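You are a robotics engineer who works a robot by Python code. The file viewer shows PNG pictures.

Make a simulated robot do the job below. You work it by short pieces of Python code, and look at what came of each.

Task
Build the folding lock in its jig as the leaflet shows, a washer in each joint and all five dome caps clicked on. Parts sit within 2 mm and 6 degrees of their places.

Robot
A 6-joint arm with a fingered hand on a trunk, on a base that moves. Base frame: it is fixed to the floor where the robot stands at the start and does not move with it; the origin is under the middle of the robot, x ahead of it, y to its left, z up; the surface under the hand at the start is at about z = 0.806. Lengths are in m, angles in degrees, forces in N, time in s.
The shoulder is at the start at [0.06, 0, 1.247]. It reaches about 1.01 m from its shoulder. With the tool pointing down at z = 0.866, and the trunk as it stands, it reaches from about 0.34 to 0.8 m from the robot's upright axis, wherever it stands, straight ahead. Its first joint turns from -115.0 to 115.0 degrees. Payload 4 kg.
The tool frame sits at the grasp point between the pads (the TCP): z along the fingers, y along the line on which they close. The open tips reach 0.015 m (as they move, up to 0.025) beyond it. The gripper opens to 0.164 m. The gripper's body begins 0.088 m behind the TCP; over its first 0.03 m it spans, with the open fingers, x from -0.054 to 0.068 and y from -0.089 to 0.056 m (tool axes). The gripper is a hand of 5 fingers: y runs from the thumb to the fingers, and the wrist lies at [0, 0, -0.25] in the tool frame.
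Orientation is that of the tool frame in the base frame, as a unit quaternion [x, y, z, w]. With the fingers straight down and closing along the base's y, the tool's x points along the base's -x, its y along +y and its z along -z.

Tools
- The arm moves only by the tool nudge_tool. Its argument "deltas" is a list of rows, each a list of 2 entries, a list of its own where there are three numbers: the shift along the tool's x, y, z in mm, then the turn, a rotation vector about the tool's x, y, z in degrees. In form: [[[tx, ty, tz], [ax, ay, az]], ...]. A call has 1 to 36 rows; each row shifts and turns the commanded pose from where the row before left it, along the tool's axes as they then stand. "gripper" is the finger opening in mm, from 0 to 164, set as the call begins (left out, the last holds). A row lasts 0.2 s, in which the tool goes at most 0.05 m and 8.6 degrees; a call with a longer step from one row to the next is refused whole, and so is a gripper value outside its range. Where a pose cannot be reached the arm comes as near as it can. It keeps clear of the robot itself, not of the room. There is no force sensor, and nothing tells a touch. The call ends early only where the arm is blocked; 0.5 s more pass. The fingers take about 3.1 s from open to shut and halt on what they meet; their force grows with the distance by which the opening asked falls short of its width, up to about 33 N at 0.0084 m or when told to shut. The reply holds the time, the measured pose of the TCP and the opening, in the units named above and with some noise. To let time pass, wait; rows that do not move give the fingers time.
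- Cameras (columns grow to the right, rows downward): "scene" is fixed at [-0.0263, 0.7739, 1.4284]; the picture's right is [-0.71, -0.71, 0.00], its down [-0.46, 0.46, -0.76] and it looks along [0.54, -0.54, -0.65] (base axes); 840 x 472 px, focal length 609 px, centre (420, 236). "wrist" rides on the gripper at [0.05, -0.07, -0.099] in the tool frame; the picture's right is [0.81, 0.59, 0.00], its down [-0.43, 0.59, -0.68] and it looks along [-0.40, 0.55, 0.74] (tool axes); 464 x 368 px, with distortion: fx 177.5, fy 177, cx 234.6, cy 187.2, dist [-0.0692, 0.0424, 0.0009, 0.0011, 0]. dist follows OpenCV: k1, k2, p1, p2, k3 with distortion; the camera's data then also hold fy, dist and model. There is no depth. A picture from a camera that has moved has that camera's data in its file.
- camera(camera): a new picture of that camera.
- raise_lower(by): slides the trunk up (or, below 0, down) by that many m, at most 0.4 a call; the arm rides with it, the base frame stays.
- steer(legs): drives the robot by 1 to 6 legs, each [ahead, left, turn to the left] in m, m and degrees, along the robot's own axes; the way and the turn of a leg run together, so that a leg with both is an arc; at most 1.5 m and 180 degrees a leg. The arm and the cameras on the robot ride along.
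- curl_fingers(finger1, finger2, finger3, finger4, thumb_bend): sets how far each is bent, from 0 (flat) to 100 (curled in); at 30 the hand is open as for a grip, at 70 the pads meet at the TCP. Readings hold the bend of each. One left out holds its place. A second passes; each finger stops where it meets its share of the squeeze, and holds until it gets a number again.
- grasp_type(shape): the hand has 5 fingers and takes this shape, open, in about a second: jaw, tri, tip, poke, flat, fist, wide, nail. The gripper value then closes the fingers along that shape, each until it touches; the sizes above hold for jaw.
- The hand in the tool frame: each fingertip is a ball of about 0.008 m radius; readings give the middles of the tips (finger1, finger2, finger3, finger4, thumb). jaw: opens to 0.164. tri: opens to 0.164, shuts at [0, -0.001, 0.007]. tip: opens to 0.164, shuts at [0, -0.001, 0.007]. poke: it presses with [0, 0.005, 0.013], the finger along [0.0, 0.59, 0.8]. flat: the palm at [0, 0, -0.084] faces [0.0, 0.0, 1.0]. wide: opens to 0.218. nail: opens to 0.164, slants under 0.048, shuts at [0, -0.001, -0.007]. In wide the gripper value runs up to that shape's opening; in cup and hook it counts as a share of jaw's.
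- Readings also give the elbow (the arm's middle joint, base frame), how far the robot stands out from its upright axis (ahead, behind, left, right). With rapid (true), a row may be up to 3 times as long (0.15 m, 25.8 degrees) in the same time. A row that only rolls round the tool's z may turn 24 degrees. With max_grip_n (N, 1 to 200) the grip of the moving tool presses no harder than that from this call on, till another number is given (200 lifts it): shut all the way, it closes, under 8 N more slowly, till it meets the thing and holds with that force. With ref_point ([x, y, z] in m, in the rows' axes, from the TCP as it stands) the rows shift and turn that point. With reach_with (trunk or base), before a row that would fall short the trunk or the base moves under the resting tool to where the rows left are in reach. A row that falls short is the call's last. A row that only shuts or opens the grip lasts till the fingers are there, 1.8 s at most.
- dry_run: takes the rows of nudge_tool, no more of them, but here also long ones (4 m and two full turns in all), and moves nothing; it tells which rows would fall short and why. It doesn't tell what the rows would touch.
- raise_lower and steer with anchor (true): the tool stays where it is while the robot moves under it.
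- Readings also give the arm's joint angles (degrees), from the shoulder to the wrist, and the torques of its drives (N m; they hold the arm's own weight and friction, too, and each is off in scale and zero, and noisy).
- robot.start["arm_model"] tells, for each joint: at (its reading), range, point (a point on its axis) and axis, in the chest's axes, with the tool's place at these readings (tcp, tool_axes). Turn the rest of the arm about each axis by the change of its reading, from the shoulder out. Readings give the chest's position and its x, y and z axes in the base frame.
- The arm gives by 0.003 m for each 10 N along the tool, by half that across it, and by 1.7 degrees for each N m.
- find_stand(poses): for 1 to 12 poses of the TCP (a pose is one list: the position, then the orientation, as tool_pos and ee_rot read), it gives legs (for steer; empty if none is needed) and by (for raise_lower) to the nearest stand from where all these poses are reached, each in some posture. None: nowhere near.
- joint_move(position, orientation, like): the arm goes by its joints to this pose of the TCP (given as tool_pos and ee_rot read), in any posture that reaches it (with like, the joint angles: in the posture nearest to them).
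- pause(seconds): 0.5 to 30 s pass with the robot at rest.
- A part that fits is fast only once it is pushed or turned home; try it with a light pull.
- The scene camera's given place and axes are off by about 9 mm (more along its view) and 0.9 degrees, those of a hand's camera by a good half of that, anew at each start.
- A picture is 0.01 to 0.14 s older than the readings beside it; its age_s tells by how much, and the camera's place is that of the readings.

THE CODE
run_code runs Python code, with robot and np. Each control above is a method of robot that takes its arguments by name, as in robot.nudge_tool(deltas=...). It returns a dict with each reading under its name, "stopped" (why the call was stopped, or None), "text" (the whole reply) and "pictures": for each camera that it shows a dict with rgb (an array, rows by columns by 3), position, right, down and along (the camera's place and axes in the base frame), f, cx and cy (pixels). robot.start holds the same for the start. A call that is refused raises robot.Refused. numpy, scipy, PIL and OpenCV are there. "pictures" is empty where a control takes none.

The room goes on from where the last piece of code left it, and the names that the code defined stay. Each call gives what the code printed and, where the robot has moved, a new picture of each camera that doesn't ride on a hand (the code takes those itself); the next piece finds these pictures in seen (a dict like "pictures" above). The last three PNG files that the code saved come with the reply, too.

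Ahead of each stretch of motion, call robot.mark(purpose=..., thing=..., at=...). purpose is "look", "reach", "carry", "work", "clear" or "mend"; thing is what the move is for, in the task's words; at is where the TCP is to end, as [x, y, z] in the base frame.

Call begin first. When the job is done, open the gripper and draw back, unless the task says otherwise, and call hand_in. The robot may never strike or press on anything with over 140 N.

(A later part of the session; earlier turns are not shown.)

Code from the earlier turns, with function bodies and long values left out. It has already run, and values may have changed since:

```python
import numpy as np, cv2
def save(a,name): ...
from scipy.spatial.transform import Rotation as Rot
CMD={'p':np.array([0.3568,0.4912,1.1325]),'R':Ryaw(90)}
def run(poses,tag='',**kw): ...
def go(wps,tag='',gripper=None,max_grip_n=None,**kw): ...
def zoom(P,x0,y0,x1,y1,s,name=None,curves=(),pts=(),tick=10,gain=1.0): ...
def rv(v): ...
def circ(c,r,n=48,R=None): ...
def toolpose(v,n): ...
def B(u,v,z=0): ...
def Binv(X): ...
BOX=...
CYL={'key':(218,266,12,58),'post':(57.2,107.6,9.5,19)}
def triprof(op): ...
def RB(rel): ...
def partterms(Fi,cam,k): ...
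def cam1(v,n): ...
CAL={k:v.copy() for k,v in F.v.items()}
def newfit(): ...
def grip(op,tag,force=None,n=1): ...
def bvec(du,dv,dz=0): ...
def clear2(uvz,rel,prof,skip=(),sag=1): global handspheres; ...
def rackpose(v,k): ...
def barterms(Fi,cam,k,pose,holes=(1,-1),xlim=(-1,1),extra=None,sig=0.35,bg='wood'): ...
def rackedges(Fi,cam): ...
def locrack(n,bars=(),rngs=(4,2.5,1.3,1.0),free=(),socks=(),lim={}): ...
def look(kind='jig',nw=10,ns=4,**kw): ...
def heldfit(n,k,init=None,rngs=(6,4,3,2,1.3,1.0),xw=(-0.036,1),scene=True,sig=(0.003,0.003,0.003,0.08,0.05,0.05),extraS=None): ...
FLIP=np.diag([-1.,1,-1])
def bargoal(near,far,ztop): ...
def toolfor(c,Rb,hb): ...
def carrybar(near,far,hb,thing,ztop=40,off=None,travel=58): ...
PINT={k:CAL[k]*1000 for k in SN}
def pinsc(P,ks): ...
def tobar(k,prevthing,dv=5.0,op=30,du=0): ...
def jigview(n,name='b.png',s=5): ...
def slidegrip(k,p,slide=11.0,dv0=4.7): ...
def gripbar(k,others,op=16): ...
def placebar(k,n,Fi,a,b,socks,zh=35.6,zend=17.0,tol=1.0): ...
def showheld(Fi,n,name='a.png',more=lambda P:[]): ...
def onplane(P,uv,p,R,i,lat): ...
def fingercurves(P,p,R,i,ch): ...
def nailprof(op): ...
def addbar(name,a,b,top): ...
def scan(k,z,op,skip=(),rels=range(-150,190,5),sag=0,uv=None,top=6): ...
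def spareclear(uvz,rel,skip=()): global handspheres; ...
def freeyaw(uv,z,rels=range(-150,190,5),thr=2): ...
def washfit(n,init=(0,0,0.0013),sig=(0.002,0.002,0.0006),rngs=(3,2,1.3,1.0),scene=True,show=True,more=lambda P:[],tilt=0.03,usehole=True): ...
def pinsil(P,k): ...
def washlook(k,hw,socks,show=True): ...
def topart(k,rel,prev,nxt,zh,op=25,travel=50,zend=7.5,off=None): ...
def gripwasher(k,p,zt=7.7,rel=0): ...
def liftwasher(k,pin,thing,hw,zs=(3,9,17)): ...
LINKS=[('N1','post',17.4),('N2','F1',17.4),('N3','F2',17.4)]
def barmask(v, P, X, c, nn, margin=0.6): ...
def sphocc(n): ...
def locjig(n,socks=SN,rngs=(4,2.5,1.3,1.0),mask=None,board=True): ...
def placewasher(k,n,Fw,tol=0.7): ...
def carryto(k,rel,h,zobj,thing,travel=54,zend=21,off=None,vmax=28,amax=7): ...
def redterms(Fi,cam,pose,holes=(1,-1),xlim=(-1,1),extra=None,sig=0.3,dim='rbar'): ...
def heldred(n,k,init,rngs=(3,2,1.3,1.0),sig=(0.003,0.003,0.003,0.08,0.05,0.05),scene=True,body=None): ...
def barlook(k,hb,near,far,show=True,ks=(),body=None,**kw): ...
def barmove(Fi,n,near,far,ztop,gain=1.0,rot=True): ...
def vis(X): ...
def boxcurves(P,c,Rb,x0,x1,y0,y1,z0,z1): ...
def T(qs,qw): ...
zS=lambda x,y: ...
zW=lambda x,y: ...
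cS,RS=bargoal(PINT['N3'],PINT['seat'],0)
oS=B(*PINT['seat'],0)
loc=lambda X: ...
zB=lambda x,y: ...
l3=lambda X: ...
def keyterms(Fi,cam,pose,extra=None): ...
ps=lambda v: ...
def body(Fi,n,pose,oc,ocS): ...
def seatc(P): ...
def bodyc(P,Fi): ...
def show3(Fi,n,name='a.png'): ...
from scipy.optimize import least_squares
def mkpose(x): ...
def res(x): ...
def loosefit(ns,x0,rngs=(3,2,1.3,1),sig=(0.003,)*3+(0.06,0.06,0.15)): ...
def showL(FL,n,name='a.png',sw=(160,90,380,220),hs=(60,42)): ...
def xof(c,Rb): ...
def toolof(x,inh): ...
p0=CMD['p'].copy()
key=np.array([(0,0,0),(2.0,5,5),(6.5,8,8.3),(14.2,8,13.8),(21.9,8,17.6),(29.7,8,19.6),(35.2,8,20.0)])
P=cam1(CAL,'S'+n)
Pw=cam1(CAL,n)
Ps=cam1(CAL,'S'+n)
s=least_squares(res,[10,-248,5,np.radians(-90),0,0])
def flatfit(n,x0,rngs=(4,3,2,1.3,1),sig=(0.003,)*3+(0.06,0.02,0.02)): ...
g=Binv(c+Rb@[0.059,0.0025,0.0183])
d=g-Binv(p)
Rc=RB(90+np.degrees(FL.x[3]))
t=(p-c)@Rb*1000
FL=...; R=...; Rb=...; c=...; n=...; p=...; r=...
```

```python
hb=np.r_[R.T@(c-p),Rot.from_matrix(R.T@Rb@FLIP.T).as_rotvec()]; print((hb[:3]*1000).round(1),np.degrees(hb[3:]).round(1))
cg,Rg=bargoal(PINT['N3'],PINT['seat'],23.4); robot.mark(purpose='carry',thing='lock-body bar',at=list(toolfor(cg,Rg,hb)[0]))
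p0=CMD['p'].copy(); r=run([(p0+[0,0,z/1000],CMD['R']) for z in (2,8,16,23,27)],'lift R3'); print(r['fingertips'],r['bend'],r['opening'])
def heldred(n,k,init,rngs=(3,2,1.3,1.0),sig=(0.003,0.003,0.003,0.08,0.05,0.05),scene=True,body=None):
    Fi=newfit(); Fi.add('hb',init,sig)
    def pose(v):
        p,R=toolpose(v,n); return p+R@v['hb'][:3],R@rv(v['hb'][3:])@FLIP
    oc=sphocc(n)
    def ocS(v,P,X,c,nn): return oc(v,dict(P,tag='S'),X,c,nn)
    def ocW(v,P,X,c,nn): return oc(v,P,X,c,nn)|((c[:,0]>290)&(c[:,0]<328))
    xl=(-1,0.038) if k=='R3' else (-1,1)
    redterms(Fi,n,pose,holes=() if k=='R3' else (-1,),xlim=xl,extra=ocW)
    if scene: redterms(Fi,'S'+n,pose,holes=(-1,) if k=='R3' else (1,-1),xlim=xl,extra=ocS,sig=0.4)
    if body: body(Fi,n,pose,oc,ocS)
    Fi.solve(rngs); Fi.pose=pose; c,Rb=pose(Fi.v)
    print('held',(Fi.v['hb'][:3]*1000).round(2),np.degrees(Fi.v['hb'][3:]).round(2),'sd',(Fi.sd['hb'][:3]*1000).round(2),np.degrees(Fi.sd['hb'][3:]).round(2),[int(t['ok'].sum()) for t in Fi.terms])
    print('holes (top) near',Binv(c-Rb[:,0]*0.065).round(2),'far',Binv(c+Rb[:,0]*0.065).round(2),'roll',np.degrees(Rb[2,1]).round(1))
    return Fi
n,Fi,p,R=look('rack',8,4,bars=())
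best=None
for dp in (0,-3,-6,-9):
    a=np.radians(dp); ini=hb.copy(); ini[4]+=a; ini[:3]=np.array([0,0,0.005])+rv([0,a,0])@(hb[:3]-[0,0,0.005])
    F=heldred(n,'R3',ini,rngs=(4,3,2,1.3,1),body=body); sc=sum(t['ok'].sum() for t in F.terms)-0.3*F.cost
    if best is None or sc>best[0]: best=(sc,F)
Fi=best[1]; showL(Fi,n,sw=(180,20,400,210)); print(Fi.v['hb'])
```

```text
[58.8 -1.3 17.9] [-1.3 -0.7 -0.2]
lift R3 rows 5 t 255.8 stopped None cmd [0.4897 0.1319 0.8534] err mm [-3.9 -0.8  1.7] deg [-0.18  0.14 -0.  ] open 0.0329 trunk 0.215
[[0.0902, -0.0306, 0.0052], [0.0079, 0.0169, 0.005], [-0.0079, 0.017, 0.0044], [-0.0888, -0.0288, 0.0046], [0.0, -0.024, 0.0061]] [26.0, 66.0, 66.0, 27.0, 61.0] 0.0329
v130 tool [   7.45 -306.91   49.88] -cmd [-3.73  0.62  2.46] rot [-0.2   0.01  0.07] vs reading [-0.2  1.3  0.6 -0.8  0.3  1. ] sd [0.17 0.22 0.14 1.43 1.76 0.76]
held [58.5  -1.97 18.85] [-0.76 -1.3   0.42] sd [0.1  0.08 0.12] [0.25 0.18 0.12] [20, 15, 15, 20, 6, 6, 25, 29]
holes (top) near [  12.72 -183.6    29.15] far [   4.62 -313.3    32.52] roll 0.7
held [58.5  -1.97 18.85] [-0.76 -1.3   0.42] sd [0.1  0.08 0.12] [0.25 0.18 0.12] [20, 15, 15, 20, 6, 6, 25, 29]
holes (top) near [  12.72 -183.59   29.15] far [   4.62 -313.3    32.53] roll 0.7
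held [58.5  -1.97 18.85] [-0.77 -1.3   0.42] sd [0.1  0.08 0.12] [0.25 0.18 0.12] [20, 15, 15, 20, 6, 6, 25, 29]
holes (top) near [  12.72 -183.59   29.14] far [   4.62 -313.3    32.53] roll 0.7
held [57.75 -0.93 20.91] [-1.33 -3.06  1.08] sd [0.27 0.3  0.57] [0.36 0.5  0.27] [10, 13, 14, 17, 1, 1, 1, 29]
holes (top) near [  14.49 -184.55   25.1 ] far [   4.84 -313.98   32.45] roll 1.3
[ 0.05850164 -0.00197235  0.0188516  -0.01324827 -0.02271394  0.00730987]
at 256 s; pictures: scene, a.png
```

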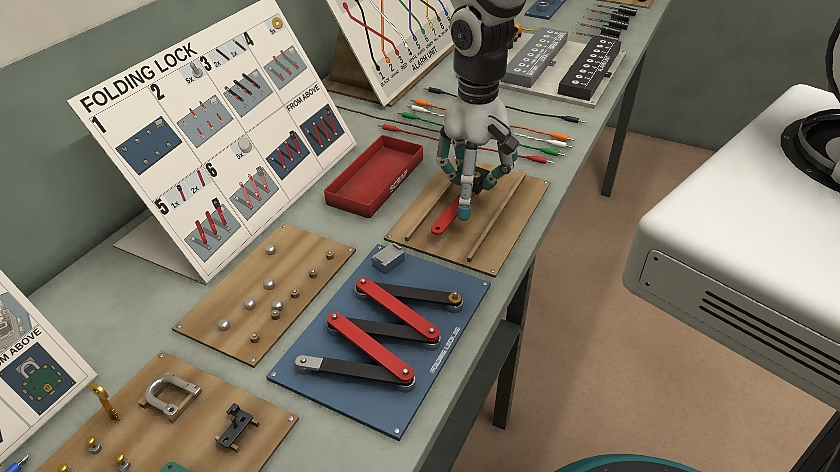

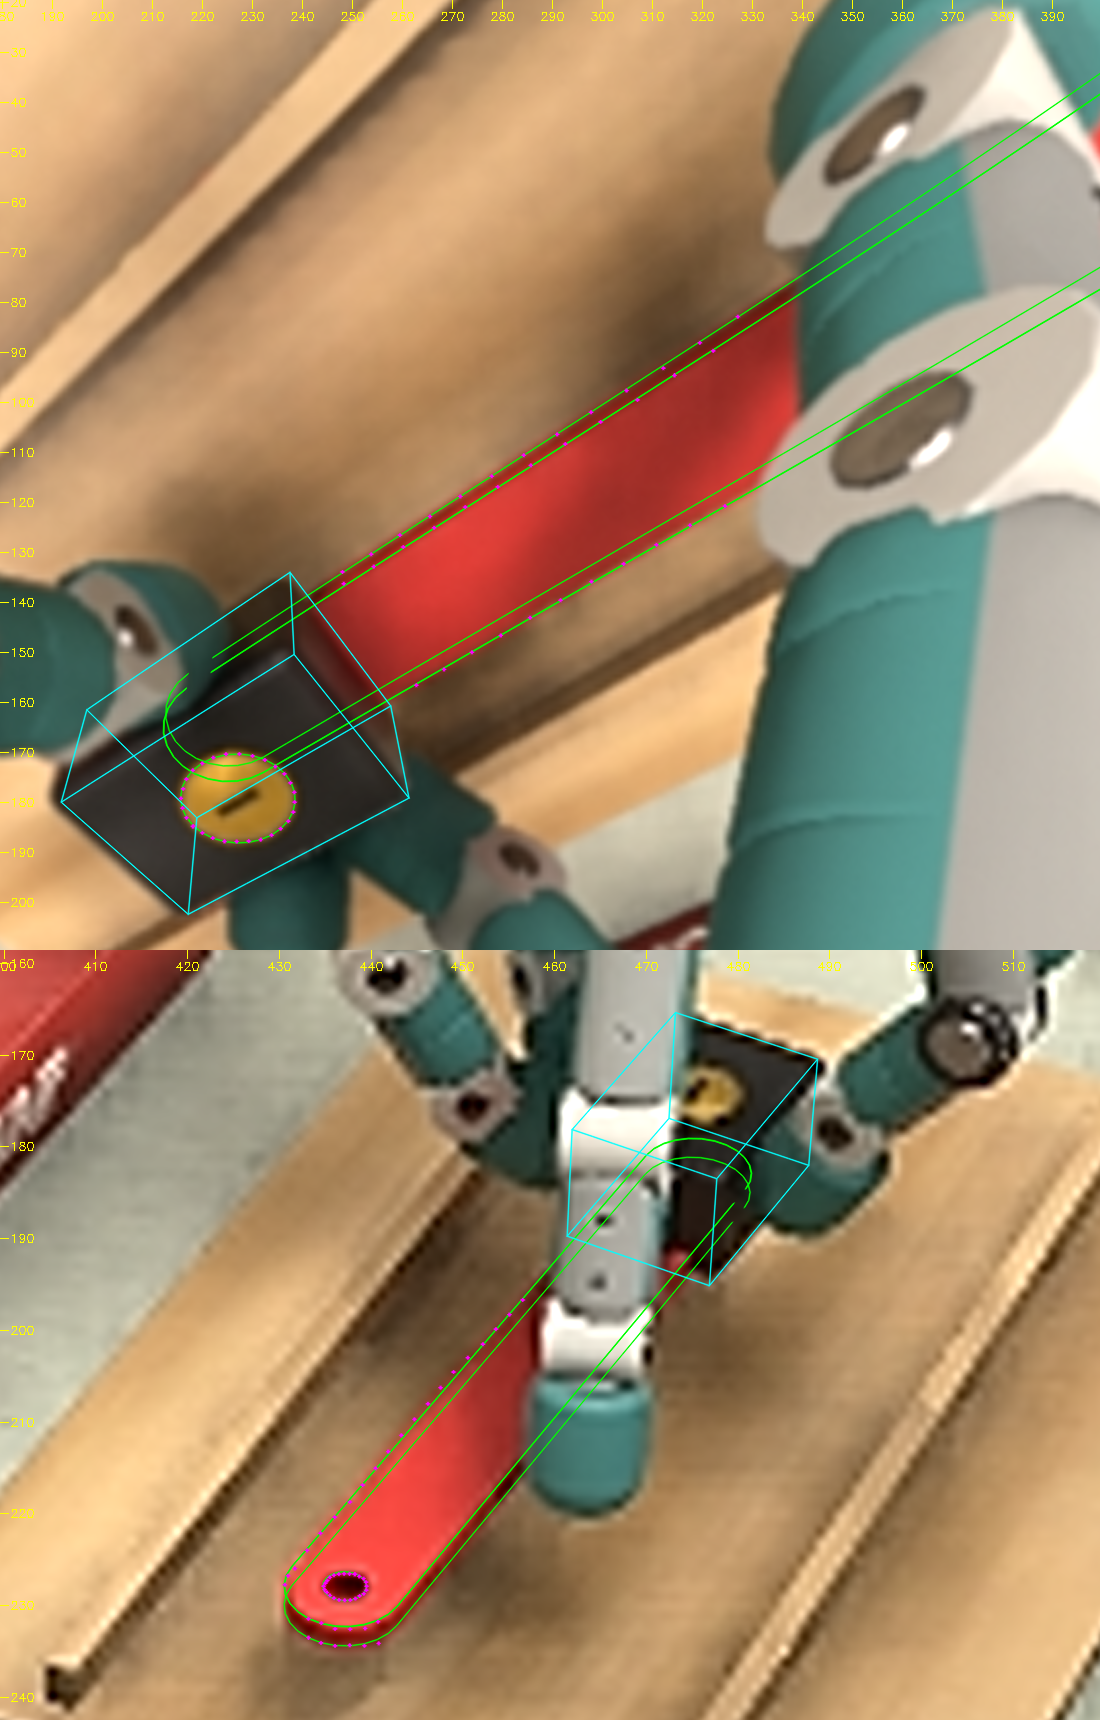

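```python
hb=Fi.v['hb'].copy()
cg,Rg=bargoal(PINT['N3'],PINT['seat'],39.5); pg,Rt=toolfor(cg,Rg,hb); tgt=pg-np.array([-0.0024,0.0006,0.0013]); p0=CMD['p'].copy(); top=tgt[2]+0.011
r=go([(np.r_[(p0+bvec(2,12,0))[:2],top],RB(2)),([tgt[0],tgt[1],top],Rt),(tgt,None)],'carry R3',vmax=24,amax=5,rmax=6.5,blend=0.012); print(r['fingertips'],r['bend'],r['opening'])
n,Fi,e=barlook('R3',hb,PINT['N3'],PINT['seat'],show=False,body=body)
def show3(Fi,n,name='a.png'):
    Pw=cam1(CAL,n); Ps=cam1(CAL,'S'+n)
    a=Fi.show(n,(165,70,350,210),6,gain=1.5,more=pinsc(Pw,['N3'])+seatc(Pw)+bodyc(Pw,Fi)); b=Fi.show('S'+n,(362,228,473,308),10,gain=1.5,more=pinsc(Ps,['N3'])+seatc(Ps)+bodyc(Ps,Fi)); w=min(a.shape[1],b.shape[1]); save(np.vstack([a[:,:w],b[:,:w]]),name)
show3(Fi,n); P=cam1(CAL,n); save(zoom(P,0,0,464,368,2.5,gain=1.3),'b.png')
```

```text
carry R3 rows 17 t 259.8 stopped None cmd [0.4674 0.3391 0.8617] err mm [-2.1  0.4 -0.4] deg [-0.14  0.08 -0.4 ] open 0.0329 trunk 0.215
[[0.0905, -0.0297, 0.005], [0.0116, 0.0161, 0.0055], [-0.0092, 0.0157, 0.0048], [-0.0888, -0.0288, 0.0046], [0.0, -0.024, 0.0061]] [26.0, 65.0, 65.0, 27.0, 61.0] 0.0329
v131 tool [  51.39 -103.82   56.87] -cmd [-2.97  0.06  1.18] rot [-0.22 -0.06 -0.29] vs reading [ 0.1 -0.5  1.1 -2.1 -2.   1.5] sd [0.19 0.16 0.13 0.67 0.64 1.03]
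held [58.85 -3.35 18.88] [-0.74 -1.19  0.08] sd [0.08 0.05 0.08] [0.26 0.11 0.07] [17, 15, 11, 25, 28, 21, 25, 29]
holes (top) near [-69.08 -73.23  39.4 ] far [  55.9  -109.01   39.28] roll -0.2
err near [1.41 1.4 ] far [1.31 1.32]
at 260 s; pictures: scene, a.png, b.png
```

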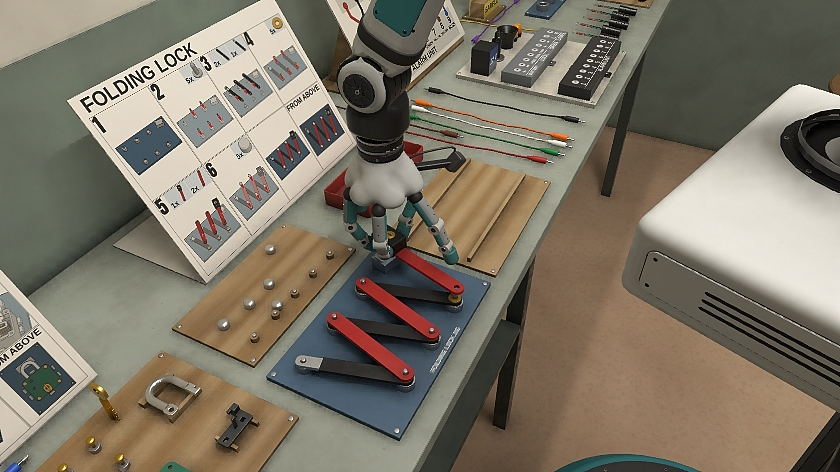

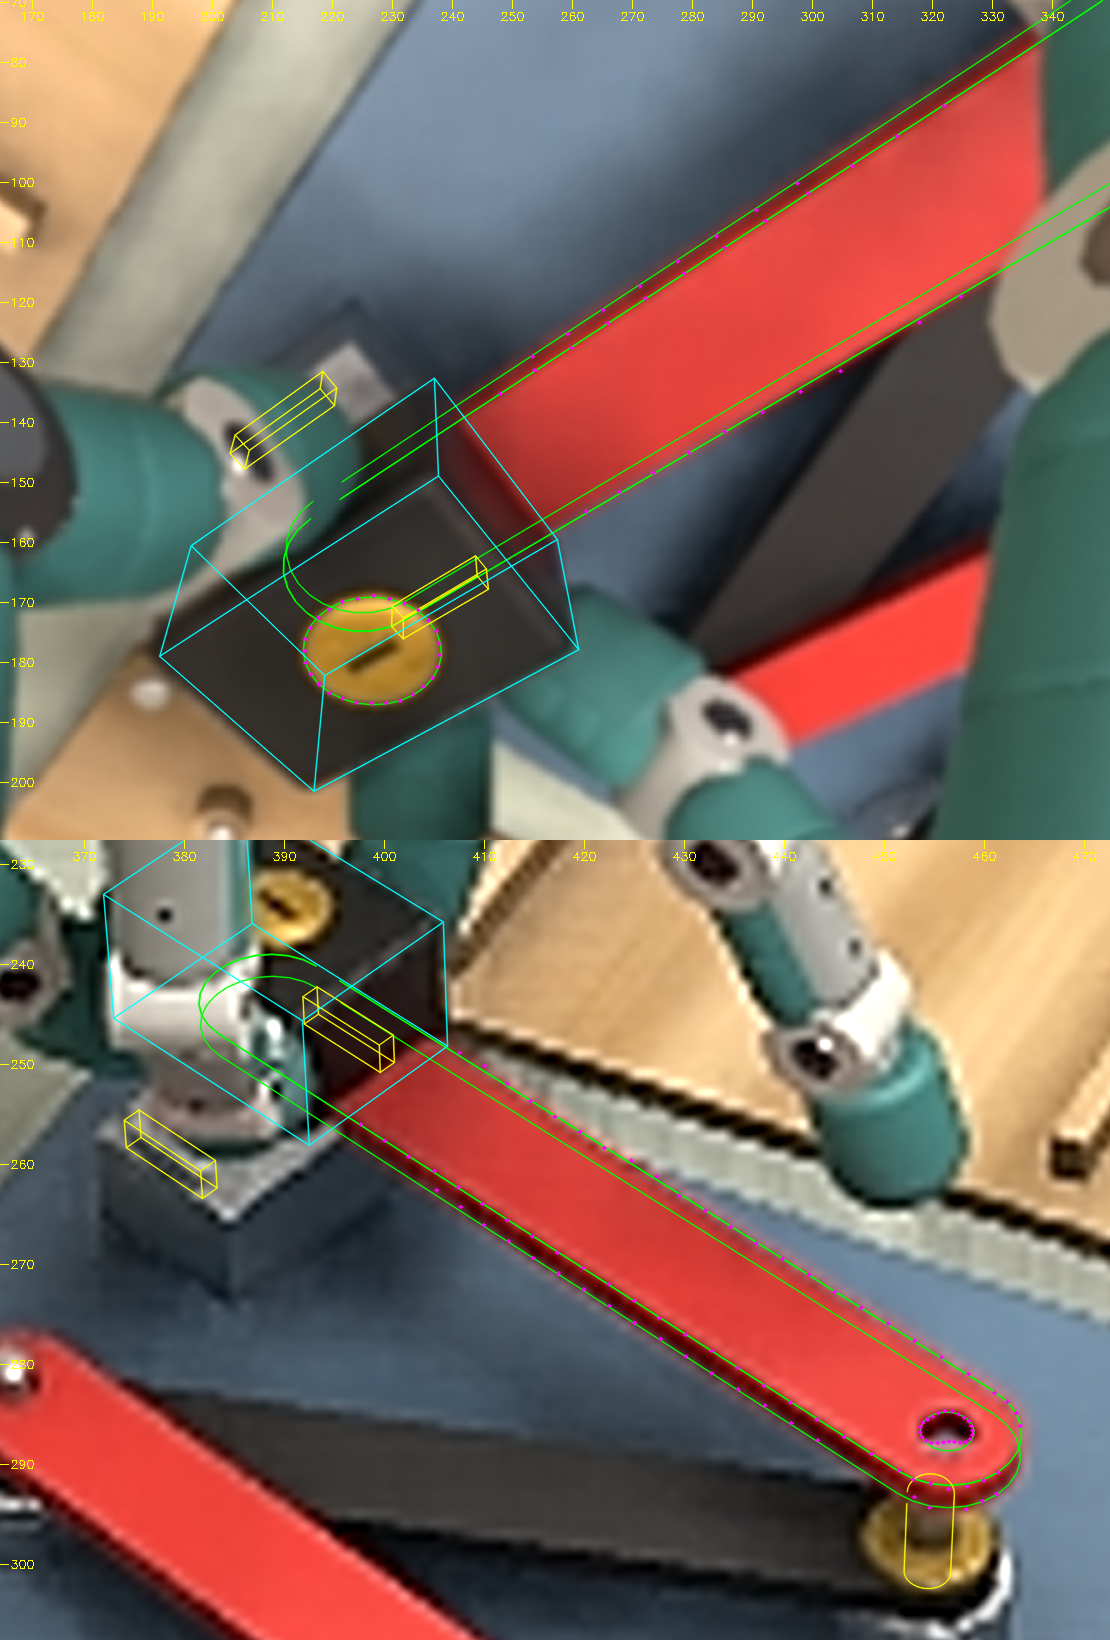

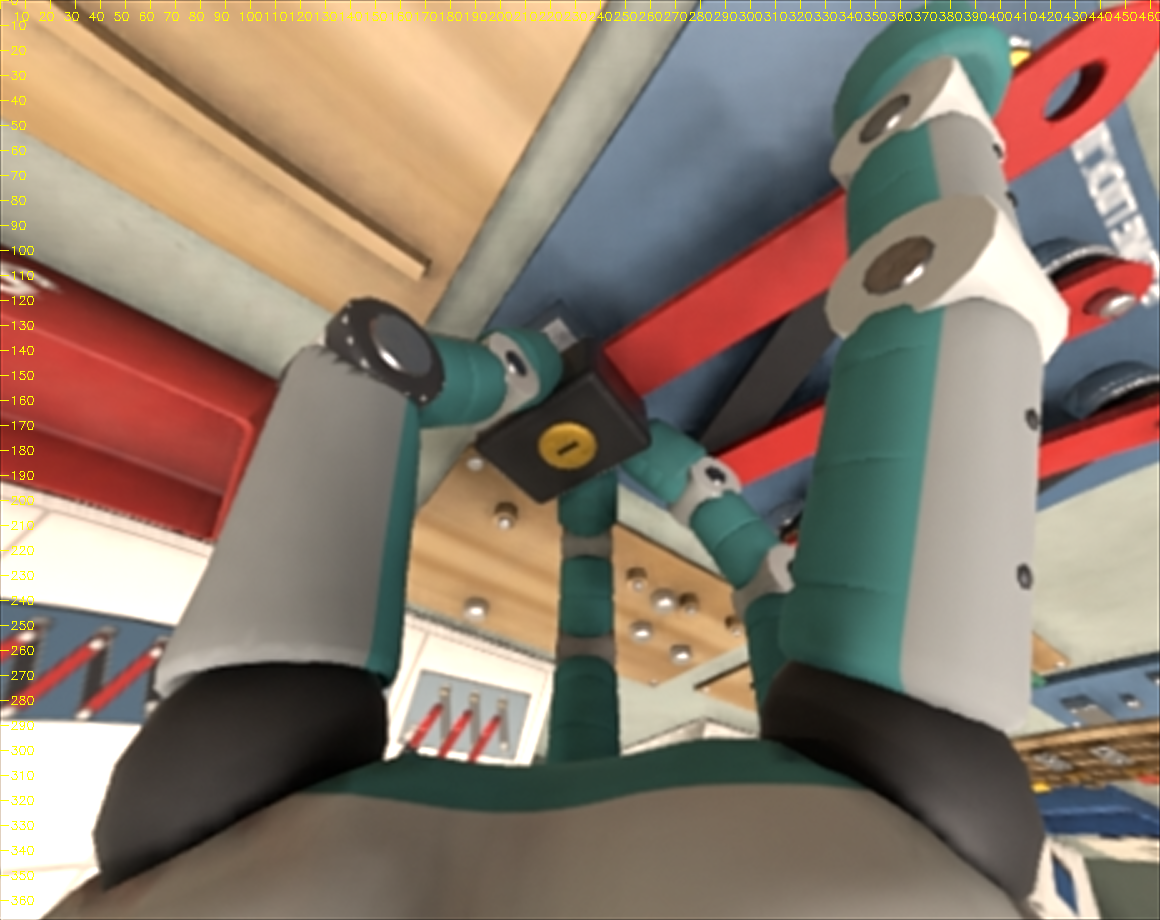

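```python
def body(Fi,n,pose,oc,ocS):
    keyterms(Fi,n,pose)
    fn=lambda v,P:(lambda c,Rb:circ(c-Rb[:,0]*0.065,CAL['rbar'][3],24,Rb))(*pose(v))
    Fi.term(n,fn,ch=[-1,0.5,0],mask=lambda v,P,X,c,nn:c[:,0]>408,name='holeW',sig=0.9,thr=5)
Fi=heldred(n,'R3',Fi.v['hb'],body=body); save(Fi.show(n,(390,0,464,74),10,more=pinsc(cam1(CAL,n),['N3'])),'b.png')
near,far=PINT['N3'],PINT['seat']
q,Q=barmove(Fi,n,near,far,35.6); p0=CMD['p'].copy(); d=q-p0
run([(p0+[d[0],d[1],d[2]*0.4],Q),(q,Q)],'align R3')
n,Fi,e=barlook('R3',Fi.v['hb'],near,far,show=False,body=body); show3(Fi,n)
save(np.hstack([Fi.show(n,(394,0,464,70),10,more=pinsc(cam1(CAL,n),['N3'])),Fi.show('S'+n,(440,275,468,303),25,more=pinsc(cam1(CAL,'S'+n),['N3']),gain=1.3)]),'c.png')
```

```text
held [58.85 -3.36 18.88] [-0.78 -1.19  0.06] sd [0.07 0.05 0.07] [0.26 0.11 0.07] [17, 15, 11, 25, 28, 21, 25, 29, 25]
holes (top) near [-69.09 -73.26  39.41] far [  55.9  -108.98   39.27] roll -0.2
align R3 rows 2 t 260.7 stopped None cmd [0.4682 0.3407 0.858 ] err mm [-2.6 -1.5  1.1] deg [-0.31  0.14 -0.34] open 0.0326 trunk 0.215
v132 tool [  52.88 -103.32   54.14] -cmd [-2.57 -0.58  2.12] rot [-0.37 -0.07 -0.28] vs reading [ 0.1  1.   0.9 -1.5 -2.6  0.8] sd [0.18 0.12 0.13 0.69 0.6  1.01]
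held [58.77 -3.4  19.01] [-0.72 -1.22 -0.  ] sd [0.07 0.05 0.08] [0.26 0.11 0.07] [17, 15, 8, 25, 26, 19, 24, 29, 25]
holes (top) near [-67.51 -72.78  36.38] far [  57.49 -108.49   36.44] roll -0.2
err near [-0.17  0.94] far [-0.29  0.8 ]
at 261 s; pictures: scene, b.png, a.png, c.png
```

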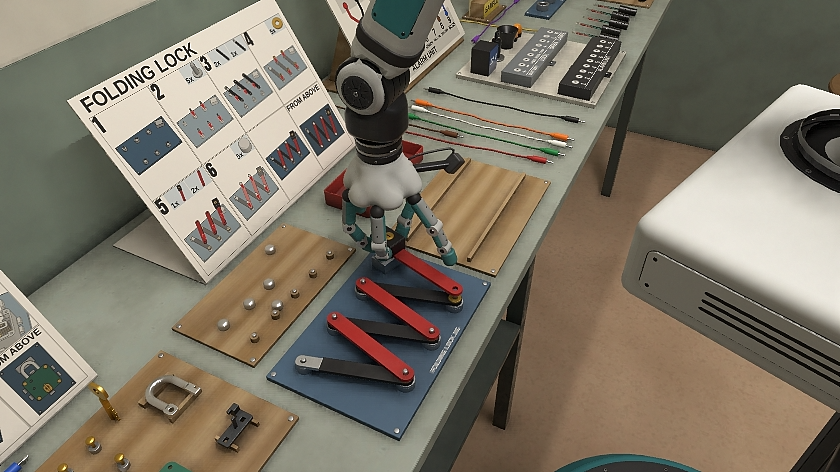

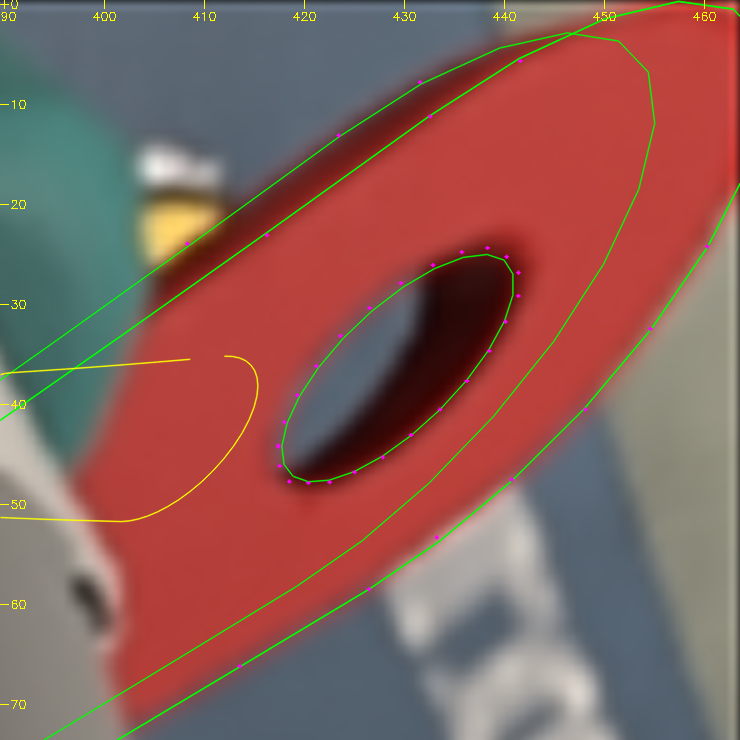

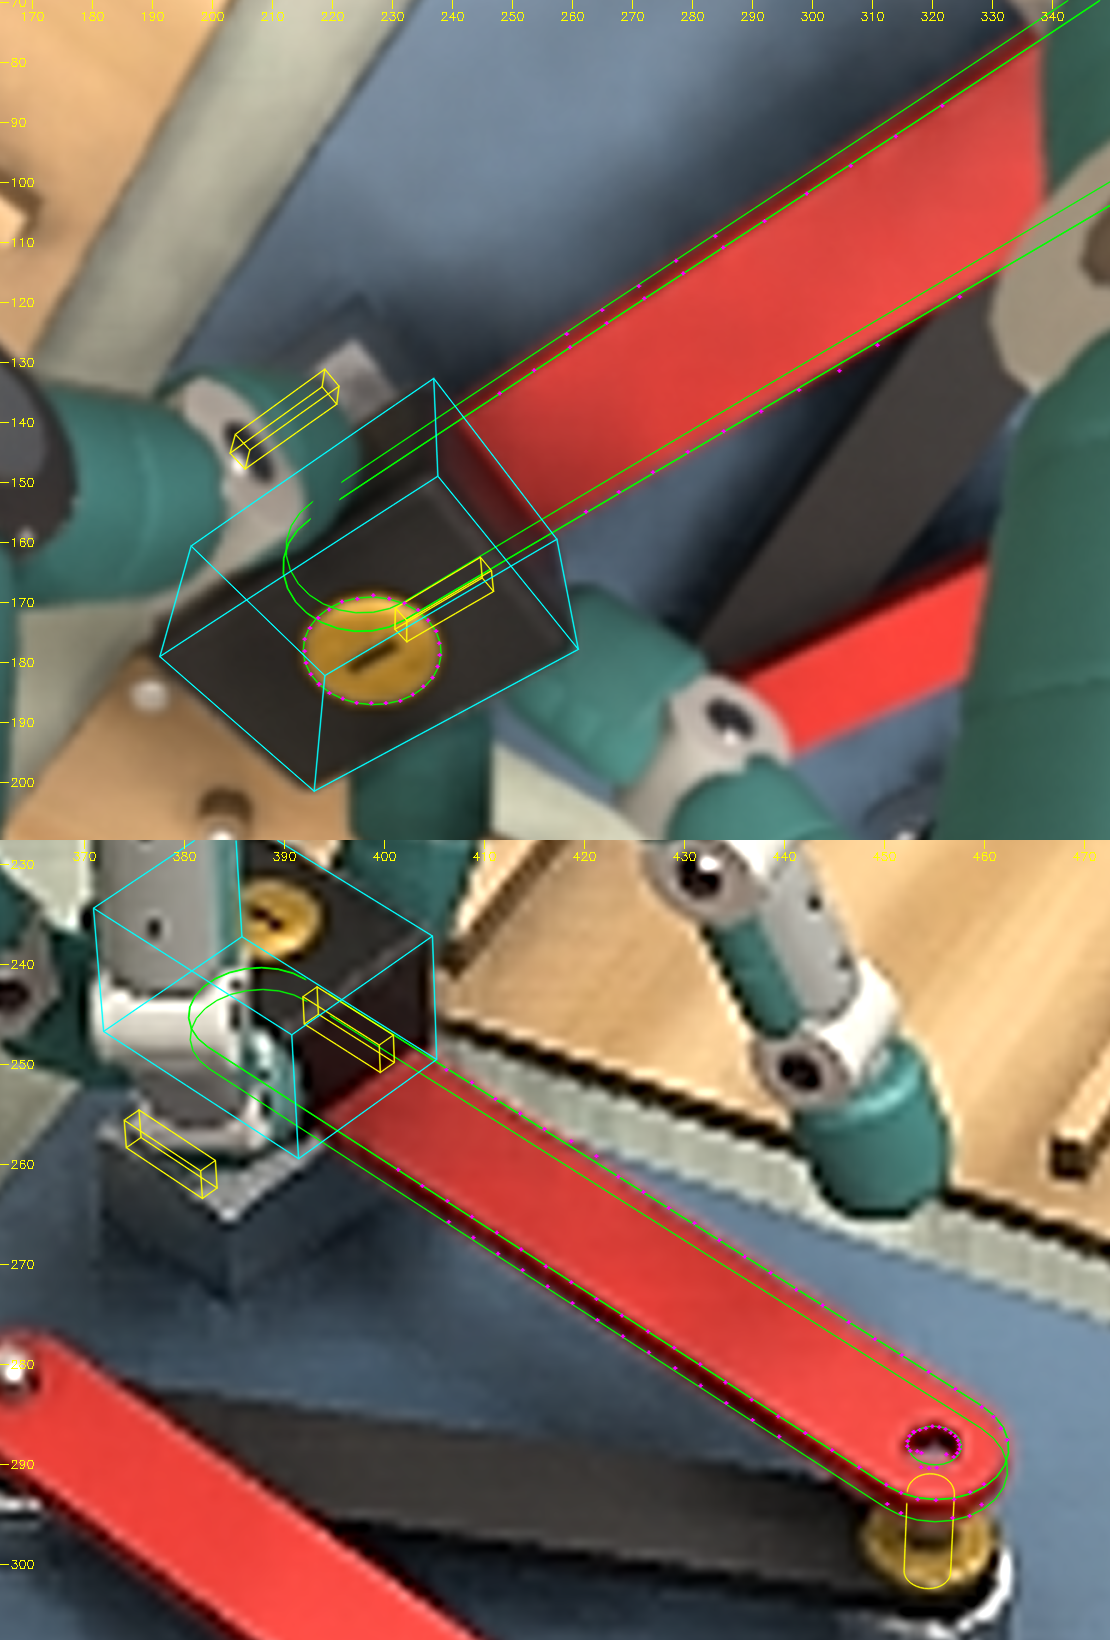

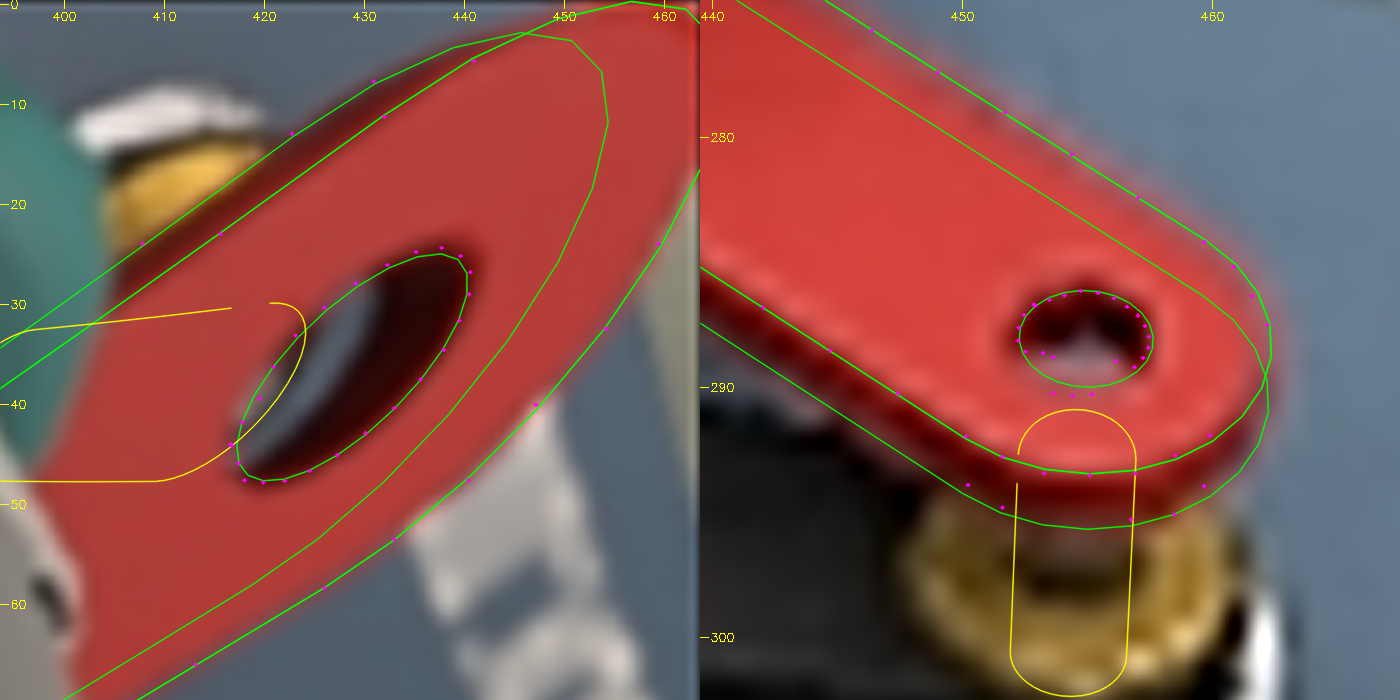

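```python
q,Q=barmove(Fi,n,near,far,34.7,gain=0.85,rot=False); run([(q,Q)],'align R3')
n,Fi,e=barlook('R3',Fi.v['hb'],near,far,show=False,body=body)
if np.linalg.norm(e[0])<0.8 and np.linalg.norm(e[1])<1.2:
    q,Q=barmove(Fi,n,near,far,30.0,gain=0.6,rot=False); p0=CMD['p'].copy(); d=q-p0
    run([(p0+[d[0],d[1],d[2]*f],Q) for f in(0.15,0.55,1)],'thread R3')
    n,Fi,e=barlook('R3',Fi.v['hb'],near,far,show=False,body=body); c,Rb=Fi.pose(Fi.v)
    if Binv(c-Rb[:,0]*0.065)[2]<31 and np.linalg.norm(e[0])<1.1 and np.linalg.norm(e[1])<1.2:
        q,Q=barmove(Fi,n,near,far,23.2,gain=0.6,rot=False); p0=CMD['p'].copy(); d=q-p0
        run([(p0+[d[0],d[1],d[2]*f],Q) for f in(0.3,0.7,1)],'seat R3')
        n,Fi,e=barlook('R3',Fi.v['hb'],near,far,show=False,body=body)
show3(Fi,n)
save(np.hstack([Fi.show(n,(394,0,464,70),10,more=pinsc(cam1(CAL,n),['N3'])),Fi.show('S'+n,(440,280,468,308),25,more=pinsc(cam1(CAL,'S'+n),['N3']),gain=1.3)]),'c.png')
```

```text
align R3 rows 1 t 261.1 stopped None cmd [0.4678 0.3413 0.8563] err mm [-2.3 -0.6  2. ] deg [-0.31  0.14 -0.34] open 0.0326 trunk 0.215
v133 tool [  52.93 -102.43   52.31] -cmd [-2.39 -0.35  1.99] rot [-0.35 -0.05 -0.27] vs reading [ 0.3 -0.   0.4 -1.  -2.4  0.8] sd [0.17 0.13 0.14 0.73 0.6  1.03]
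held [58.78 -3.51 18.91] [-0.43 -1.22  0.03] sd [0.07 0.05 0.08] [0.26 0.12 0.08] [16, 15, 8, 25, 22, 15, 25, 29, 23]
holes (top) near [-67.51 -71.97  34.68] far [  57.48 -107.72   34.71] roll -0.5
err near [-0.16  0.15] far [-0.27  0.05]
thread R3 rows 3 t 262.0 stopped None cmd [0.4677 0.3413 0.8516] err mm [-2.5 -0.   0.7] deg [-0.31  0.14 -0.34] open 0.0326 trunk 0.215
v134 tool [  52.45 -101.94   47.26] -cmd [-2.85 -0.03  1.64] rot [-0.37 -0.02 -0.24] vs reading [ 0.2 -0.5  1.3 -1.2 -2.3  0.9] sd [0.16 0.12 0.13 0.71 0.57 1.03]
held [58.85 -3.49 18.98] [-0.64 -1.15 -0.07] sd [0.08 0.06 0.08] [0.26 0.13 0.08] [17, 15, 8, 25, 20, 3, 25, 29, 21]
holes (top) near [-68.1  -71.63  29.7 ] far [  56.97 -107.09   29.51] roll -0.3
err near [ 0.43 -0.2 ] far [ 0.24 -0.59]
seat R3 rows 3 t 262.8 stopped None cmd [0.4679 0.3412 0.8452] err mm [-2.2 -0.3  2.9] deg [-0.31  0.14 -0.34] open 0.0327 trunk 0.215
v135 tool [  53.49 -102.41   41.95] -cmd [-1.99  0.02  2.74] rot [-0.35 -0.03 -0.28] vs reading [ 0.9 -0.6 -0.3 -1.7 -2.   1.2] sd [0.17 0.14 0.16 0.76 0.57 1.17]
held [58.87 -3.64 19.  ] [-0.75 -1.33 -0.1 ] sd [0.08 0.06 0.09] [0.26 0.13 0.08] [16, 15, 5, 24, 18, 0, 21, 29, 15]
holes (top) near [-67.11 -72.18  24.16] far [  57.95 -107.67   24.4 ] roll -0.2
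err near [-0.57  0.34] far [-0.75 -0.02]
at 263 s; pictures: scene, a.png, c.png
```

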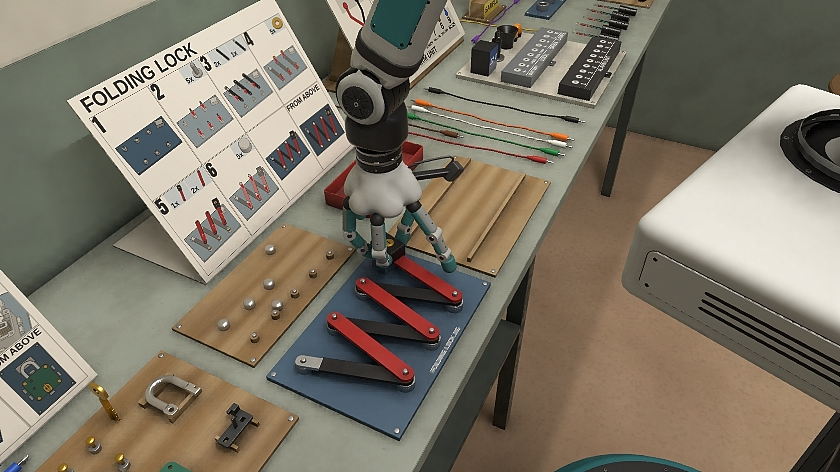

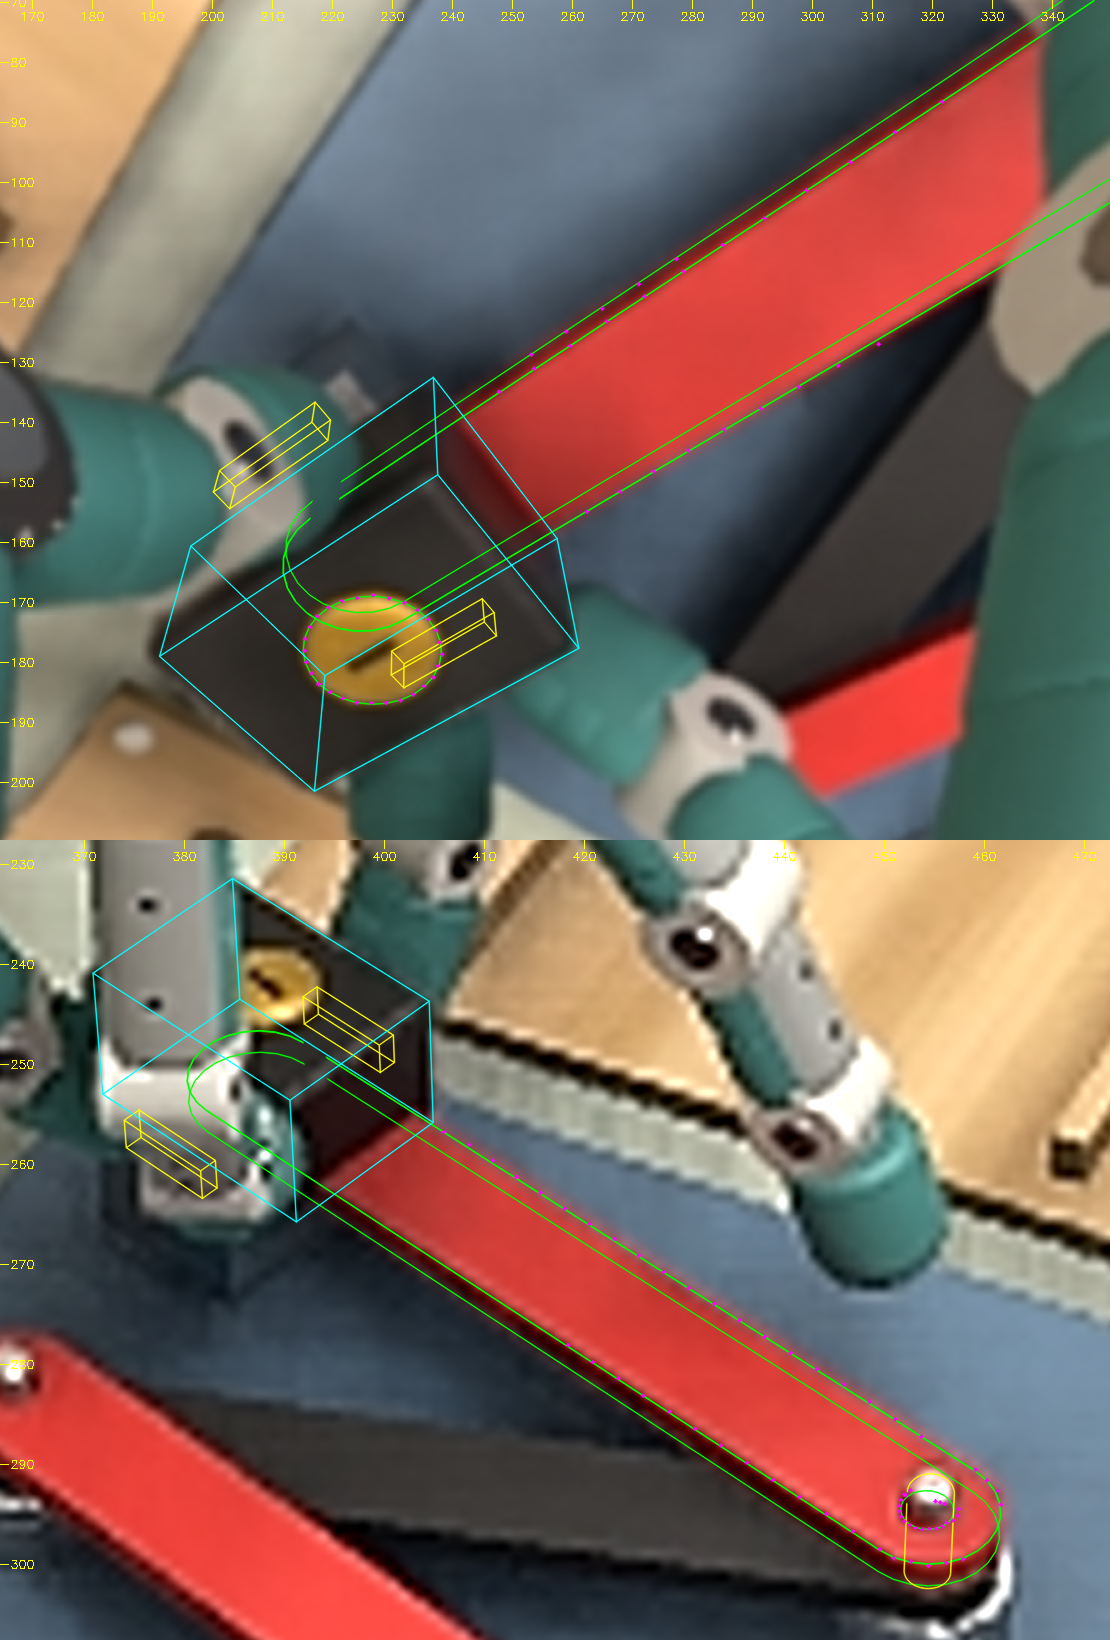

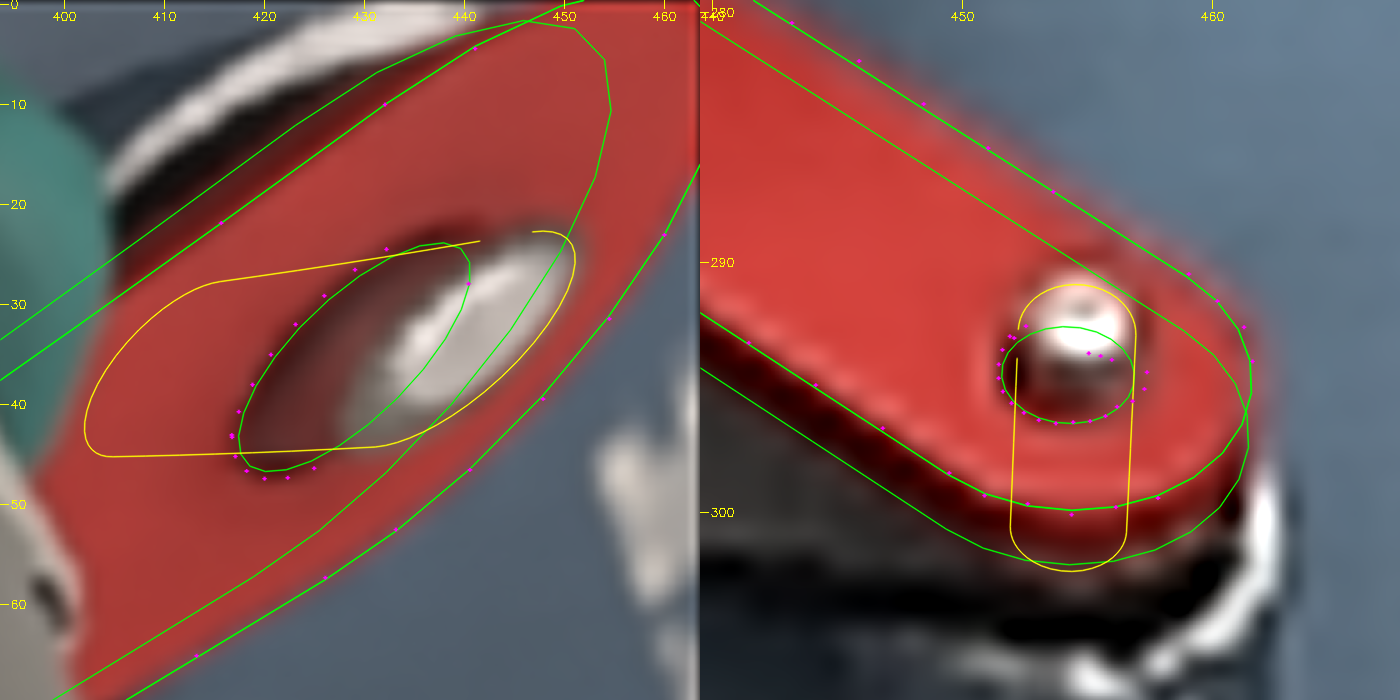

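```python
LINKS.append(('N3','seat',24.0)); addbar('R3',PINT['N3'],np.array(PINT['N3'])+(np.array(PINT['seat'])-PINT['N3'])*0.83,24)
for j,(x,y) in enumerate([(x,y) for x in(-16,-3,11) for y in(-8,0,8)]): CYL['body%d'%j]=(*Binv(oS+RS@[x/1000,y/1000,0])[:2],8.5,43.5)
BOX.pop('lockbody',None); BOX.pop('rackbars',None)
Fc=newfit()
for k in ('C1','C2','C3','C4','C5'):
    Fc.add(k,CAL[k],0.002); partterms(Fc,'Sv127',k)
Fc.solve((2.5,1.5,1)); print({k:((Fc.v[k]-CAL[k])*1000).round(1).tolist() for k in ('C1','C2','C3','C4','C5')})
save(Fc.show('Sv127',(200,235,345,345),9,gain=1.2),'a.png')
def tcl(uvz,rel,op,skip,sag): return clear2(uvz,rel,triprof(op),skip,sag)
for k in ('C1','C2','C3','C4','C5'):
    uv=CAL[k]*1000; o=[(rel,tcl([*uv,15],rel,26,(k,k+'t'),2)[0]) for rel in range(-60,135,5)]
    print(k,[(rel,round(c[0])) for rel,c in o if c[0]>1.5])
for k in ['N1','F1','N2','F2','N3']: print(k,freeyaw(PINT[k],37,range(-60,135,5),thr=1.5))
```

```text
{'C1': [-0.2, 0.5], 'C2': [0.1, 0.5], 'C3': [-0.6, 1.9], 'C4': [-0.4, 0.5], 'C5': [-0.5, 0.9]}
C1 [(-60, 2), (-55, 3), (-50, 4), (-45, 6), (-40, 7), (-35, 9), (30, 8), (35, 16), (40, 15), (45, 12), (50, 10), (55, 8), (60, 7), (90, 3), (95, 4), (100, 6), (105, 8), (110, 9), (115, 7), (120, 3)]
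C2 [(-45, 2), (-40, 3), (-35, 5), (-30, 6), (-25, 7), (-20, 4), (50, 2), (55, 3), (60, 4), (65, 6), (115, 2), (120, 2), (125, 2)]
C3 [(-60, 5), (-50, 3), (-45, 4), (-40, 3), (-35, 3), (20, 5), (25, 9), (30, 7), (35, 5), (40, 4), (45, 2), (50, 2)]
C4 [(-40, 2), (-35, 6), (-30, 7), (-25, 7), (-20, 8), (-15, 9), (-10, 11), (-5, 6), (15, 2), (20, 2)]
C5 [(20, 3), (25, 3)]
N1 [(-60, 31), (-55, 37), (-50, 43), (-45, 49), (-40, 54), (-35, 55), (-30, 49), (-25, 43), (-20, 37), (-15, 31), (-10, 25), (-5, 19), (0, 13), (5, 8), (10, 5), (15, 2), (65, 2), (70, 2), (75, 2), (105, 2), (110, 7), (115, 3), (120, 2), (125, 2), (130, 2)]
F1 [(-60, 2), (-15, 1), (-10, 2), (-5, 2), (0, 2), (5, 2), (25, 2), (30, 2), (35, 2), (40, 2), (70, 3), (75, 6), (80, 2), (85, 2), (130, 2)]
N2 [(-50, 2), (-45, 2), (-40, 2), (-35, 2), (-30, 2), (-25, 4), (-20, 2), (-15, 3), (-10, 5), (-5, 9), (0, 13), (5, 8), (10, 5), (15, 2), (65, 2), (70, 2), (75, 2), (105, 2), (110, 7), (115, 3), (120, 2)]
F2 [(-60, 2), (40, 2), (70, 3), (75, 6), (80, 2), (85, 2), (130, 1)]
N3 [(-50, 2), (-45, 2), (-40, 2), (-35, 2), (-30, 2), (-25, 4), (-20, 2), (-15, 3), (-10, 5), (-5, 9), (0, 13), (5, 19), (10, 25), (15, 19), (20, 14), (25, 11), (30, 11), (35, 11), (40, 12), (45, 13), (50, 15), (55, 18), (60, 21), (65, 20), (70, 13), (75, 6), (110, 6), (115, 3), (120, 2)]
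at 263 s; pictures: a.png
```

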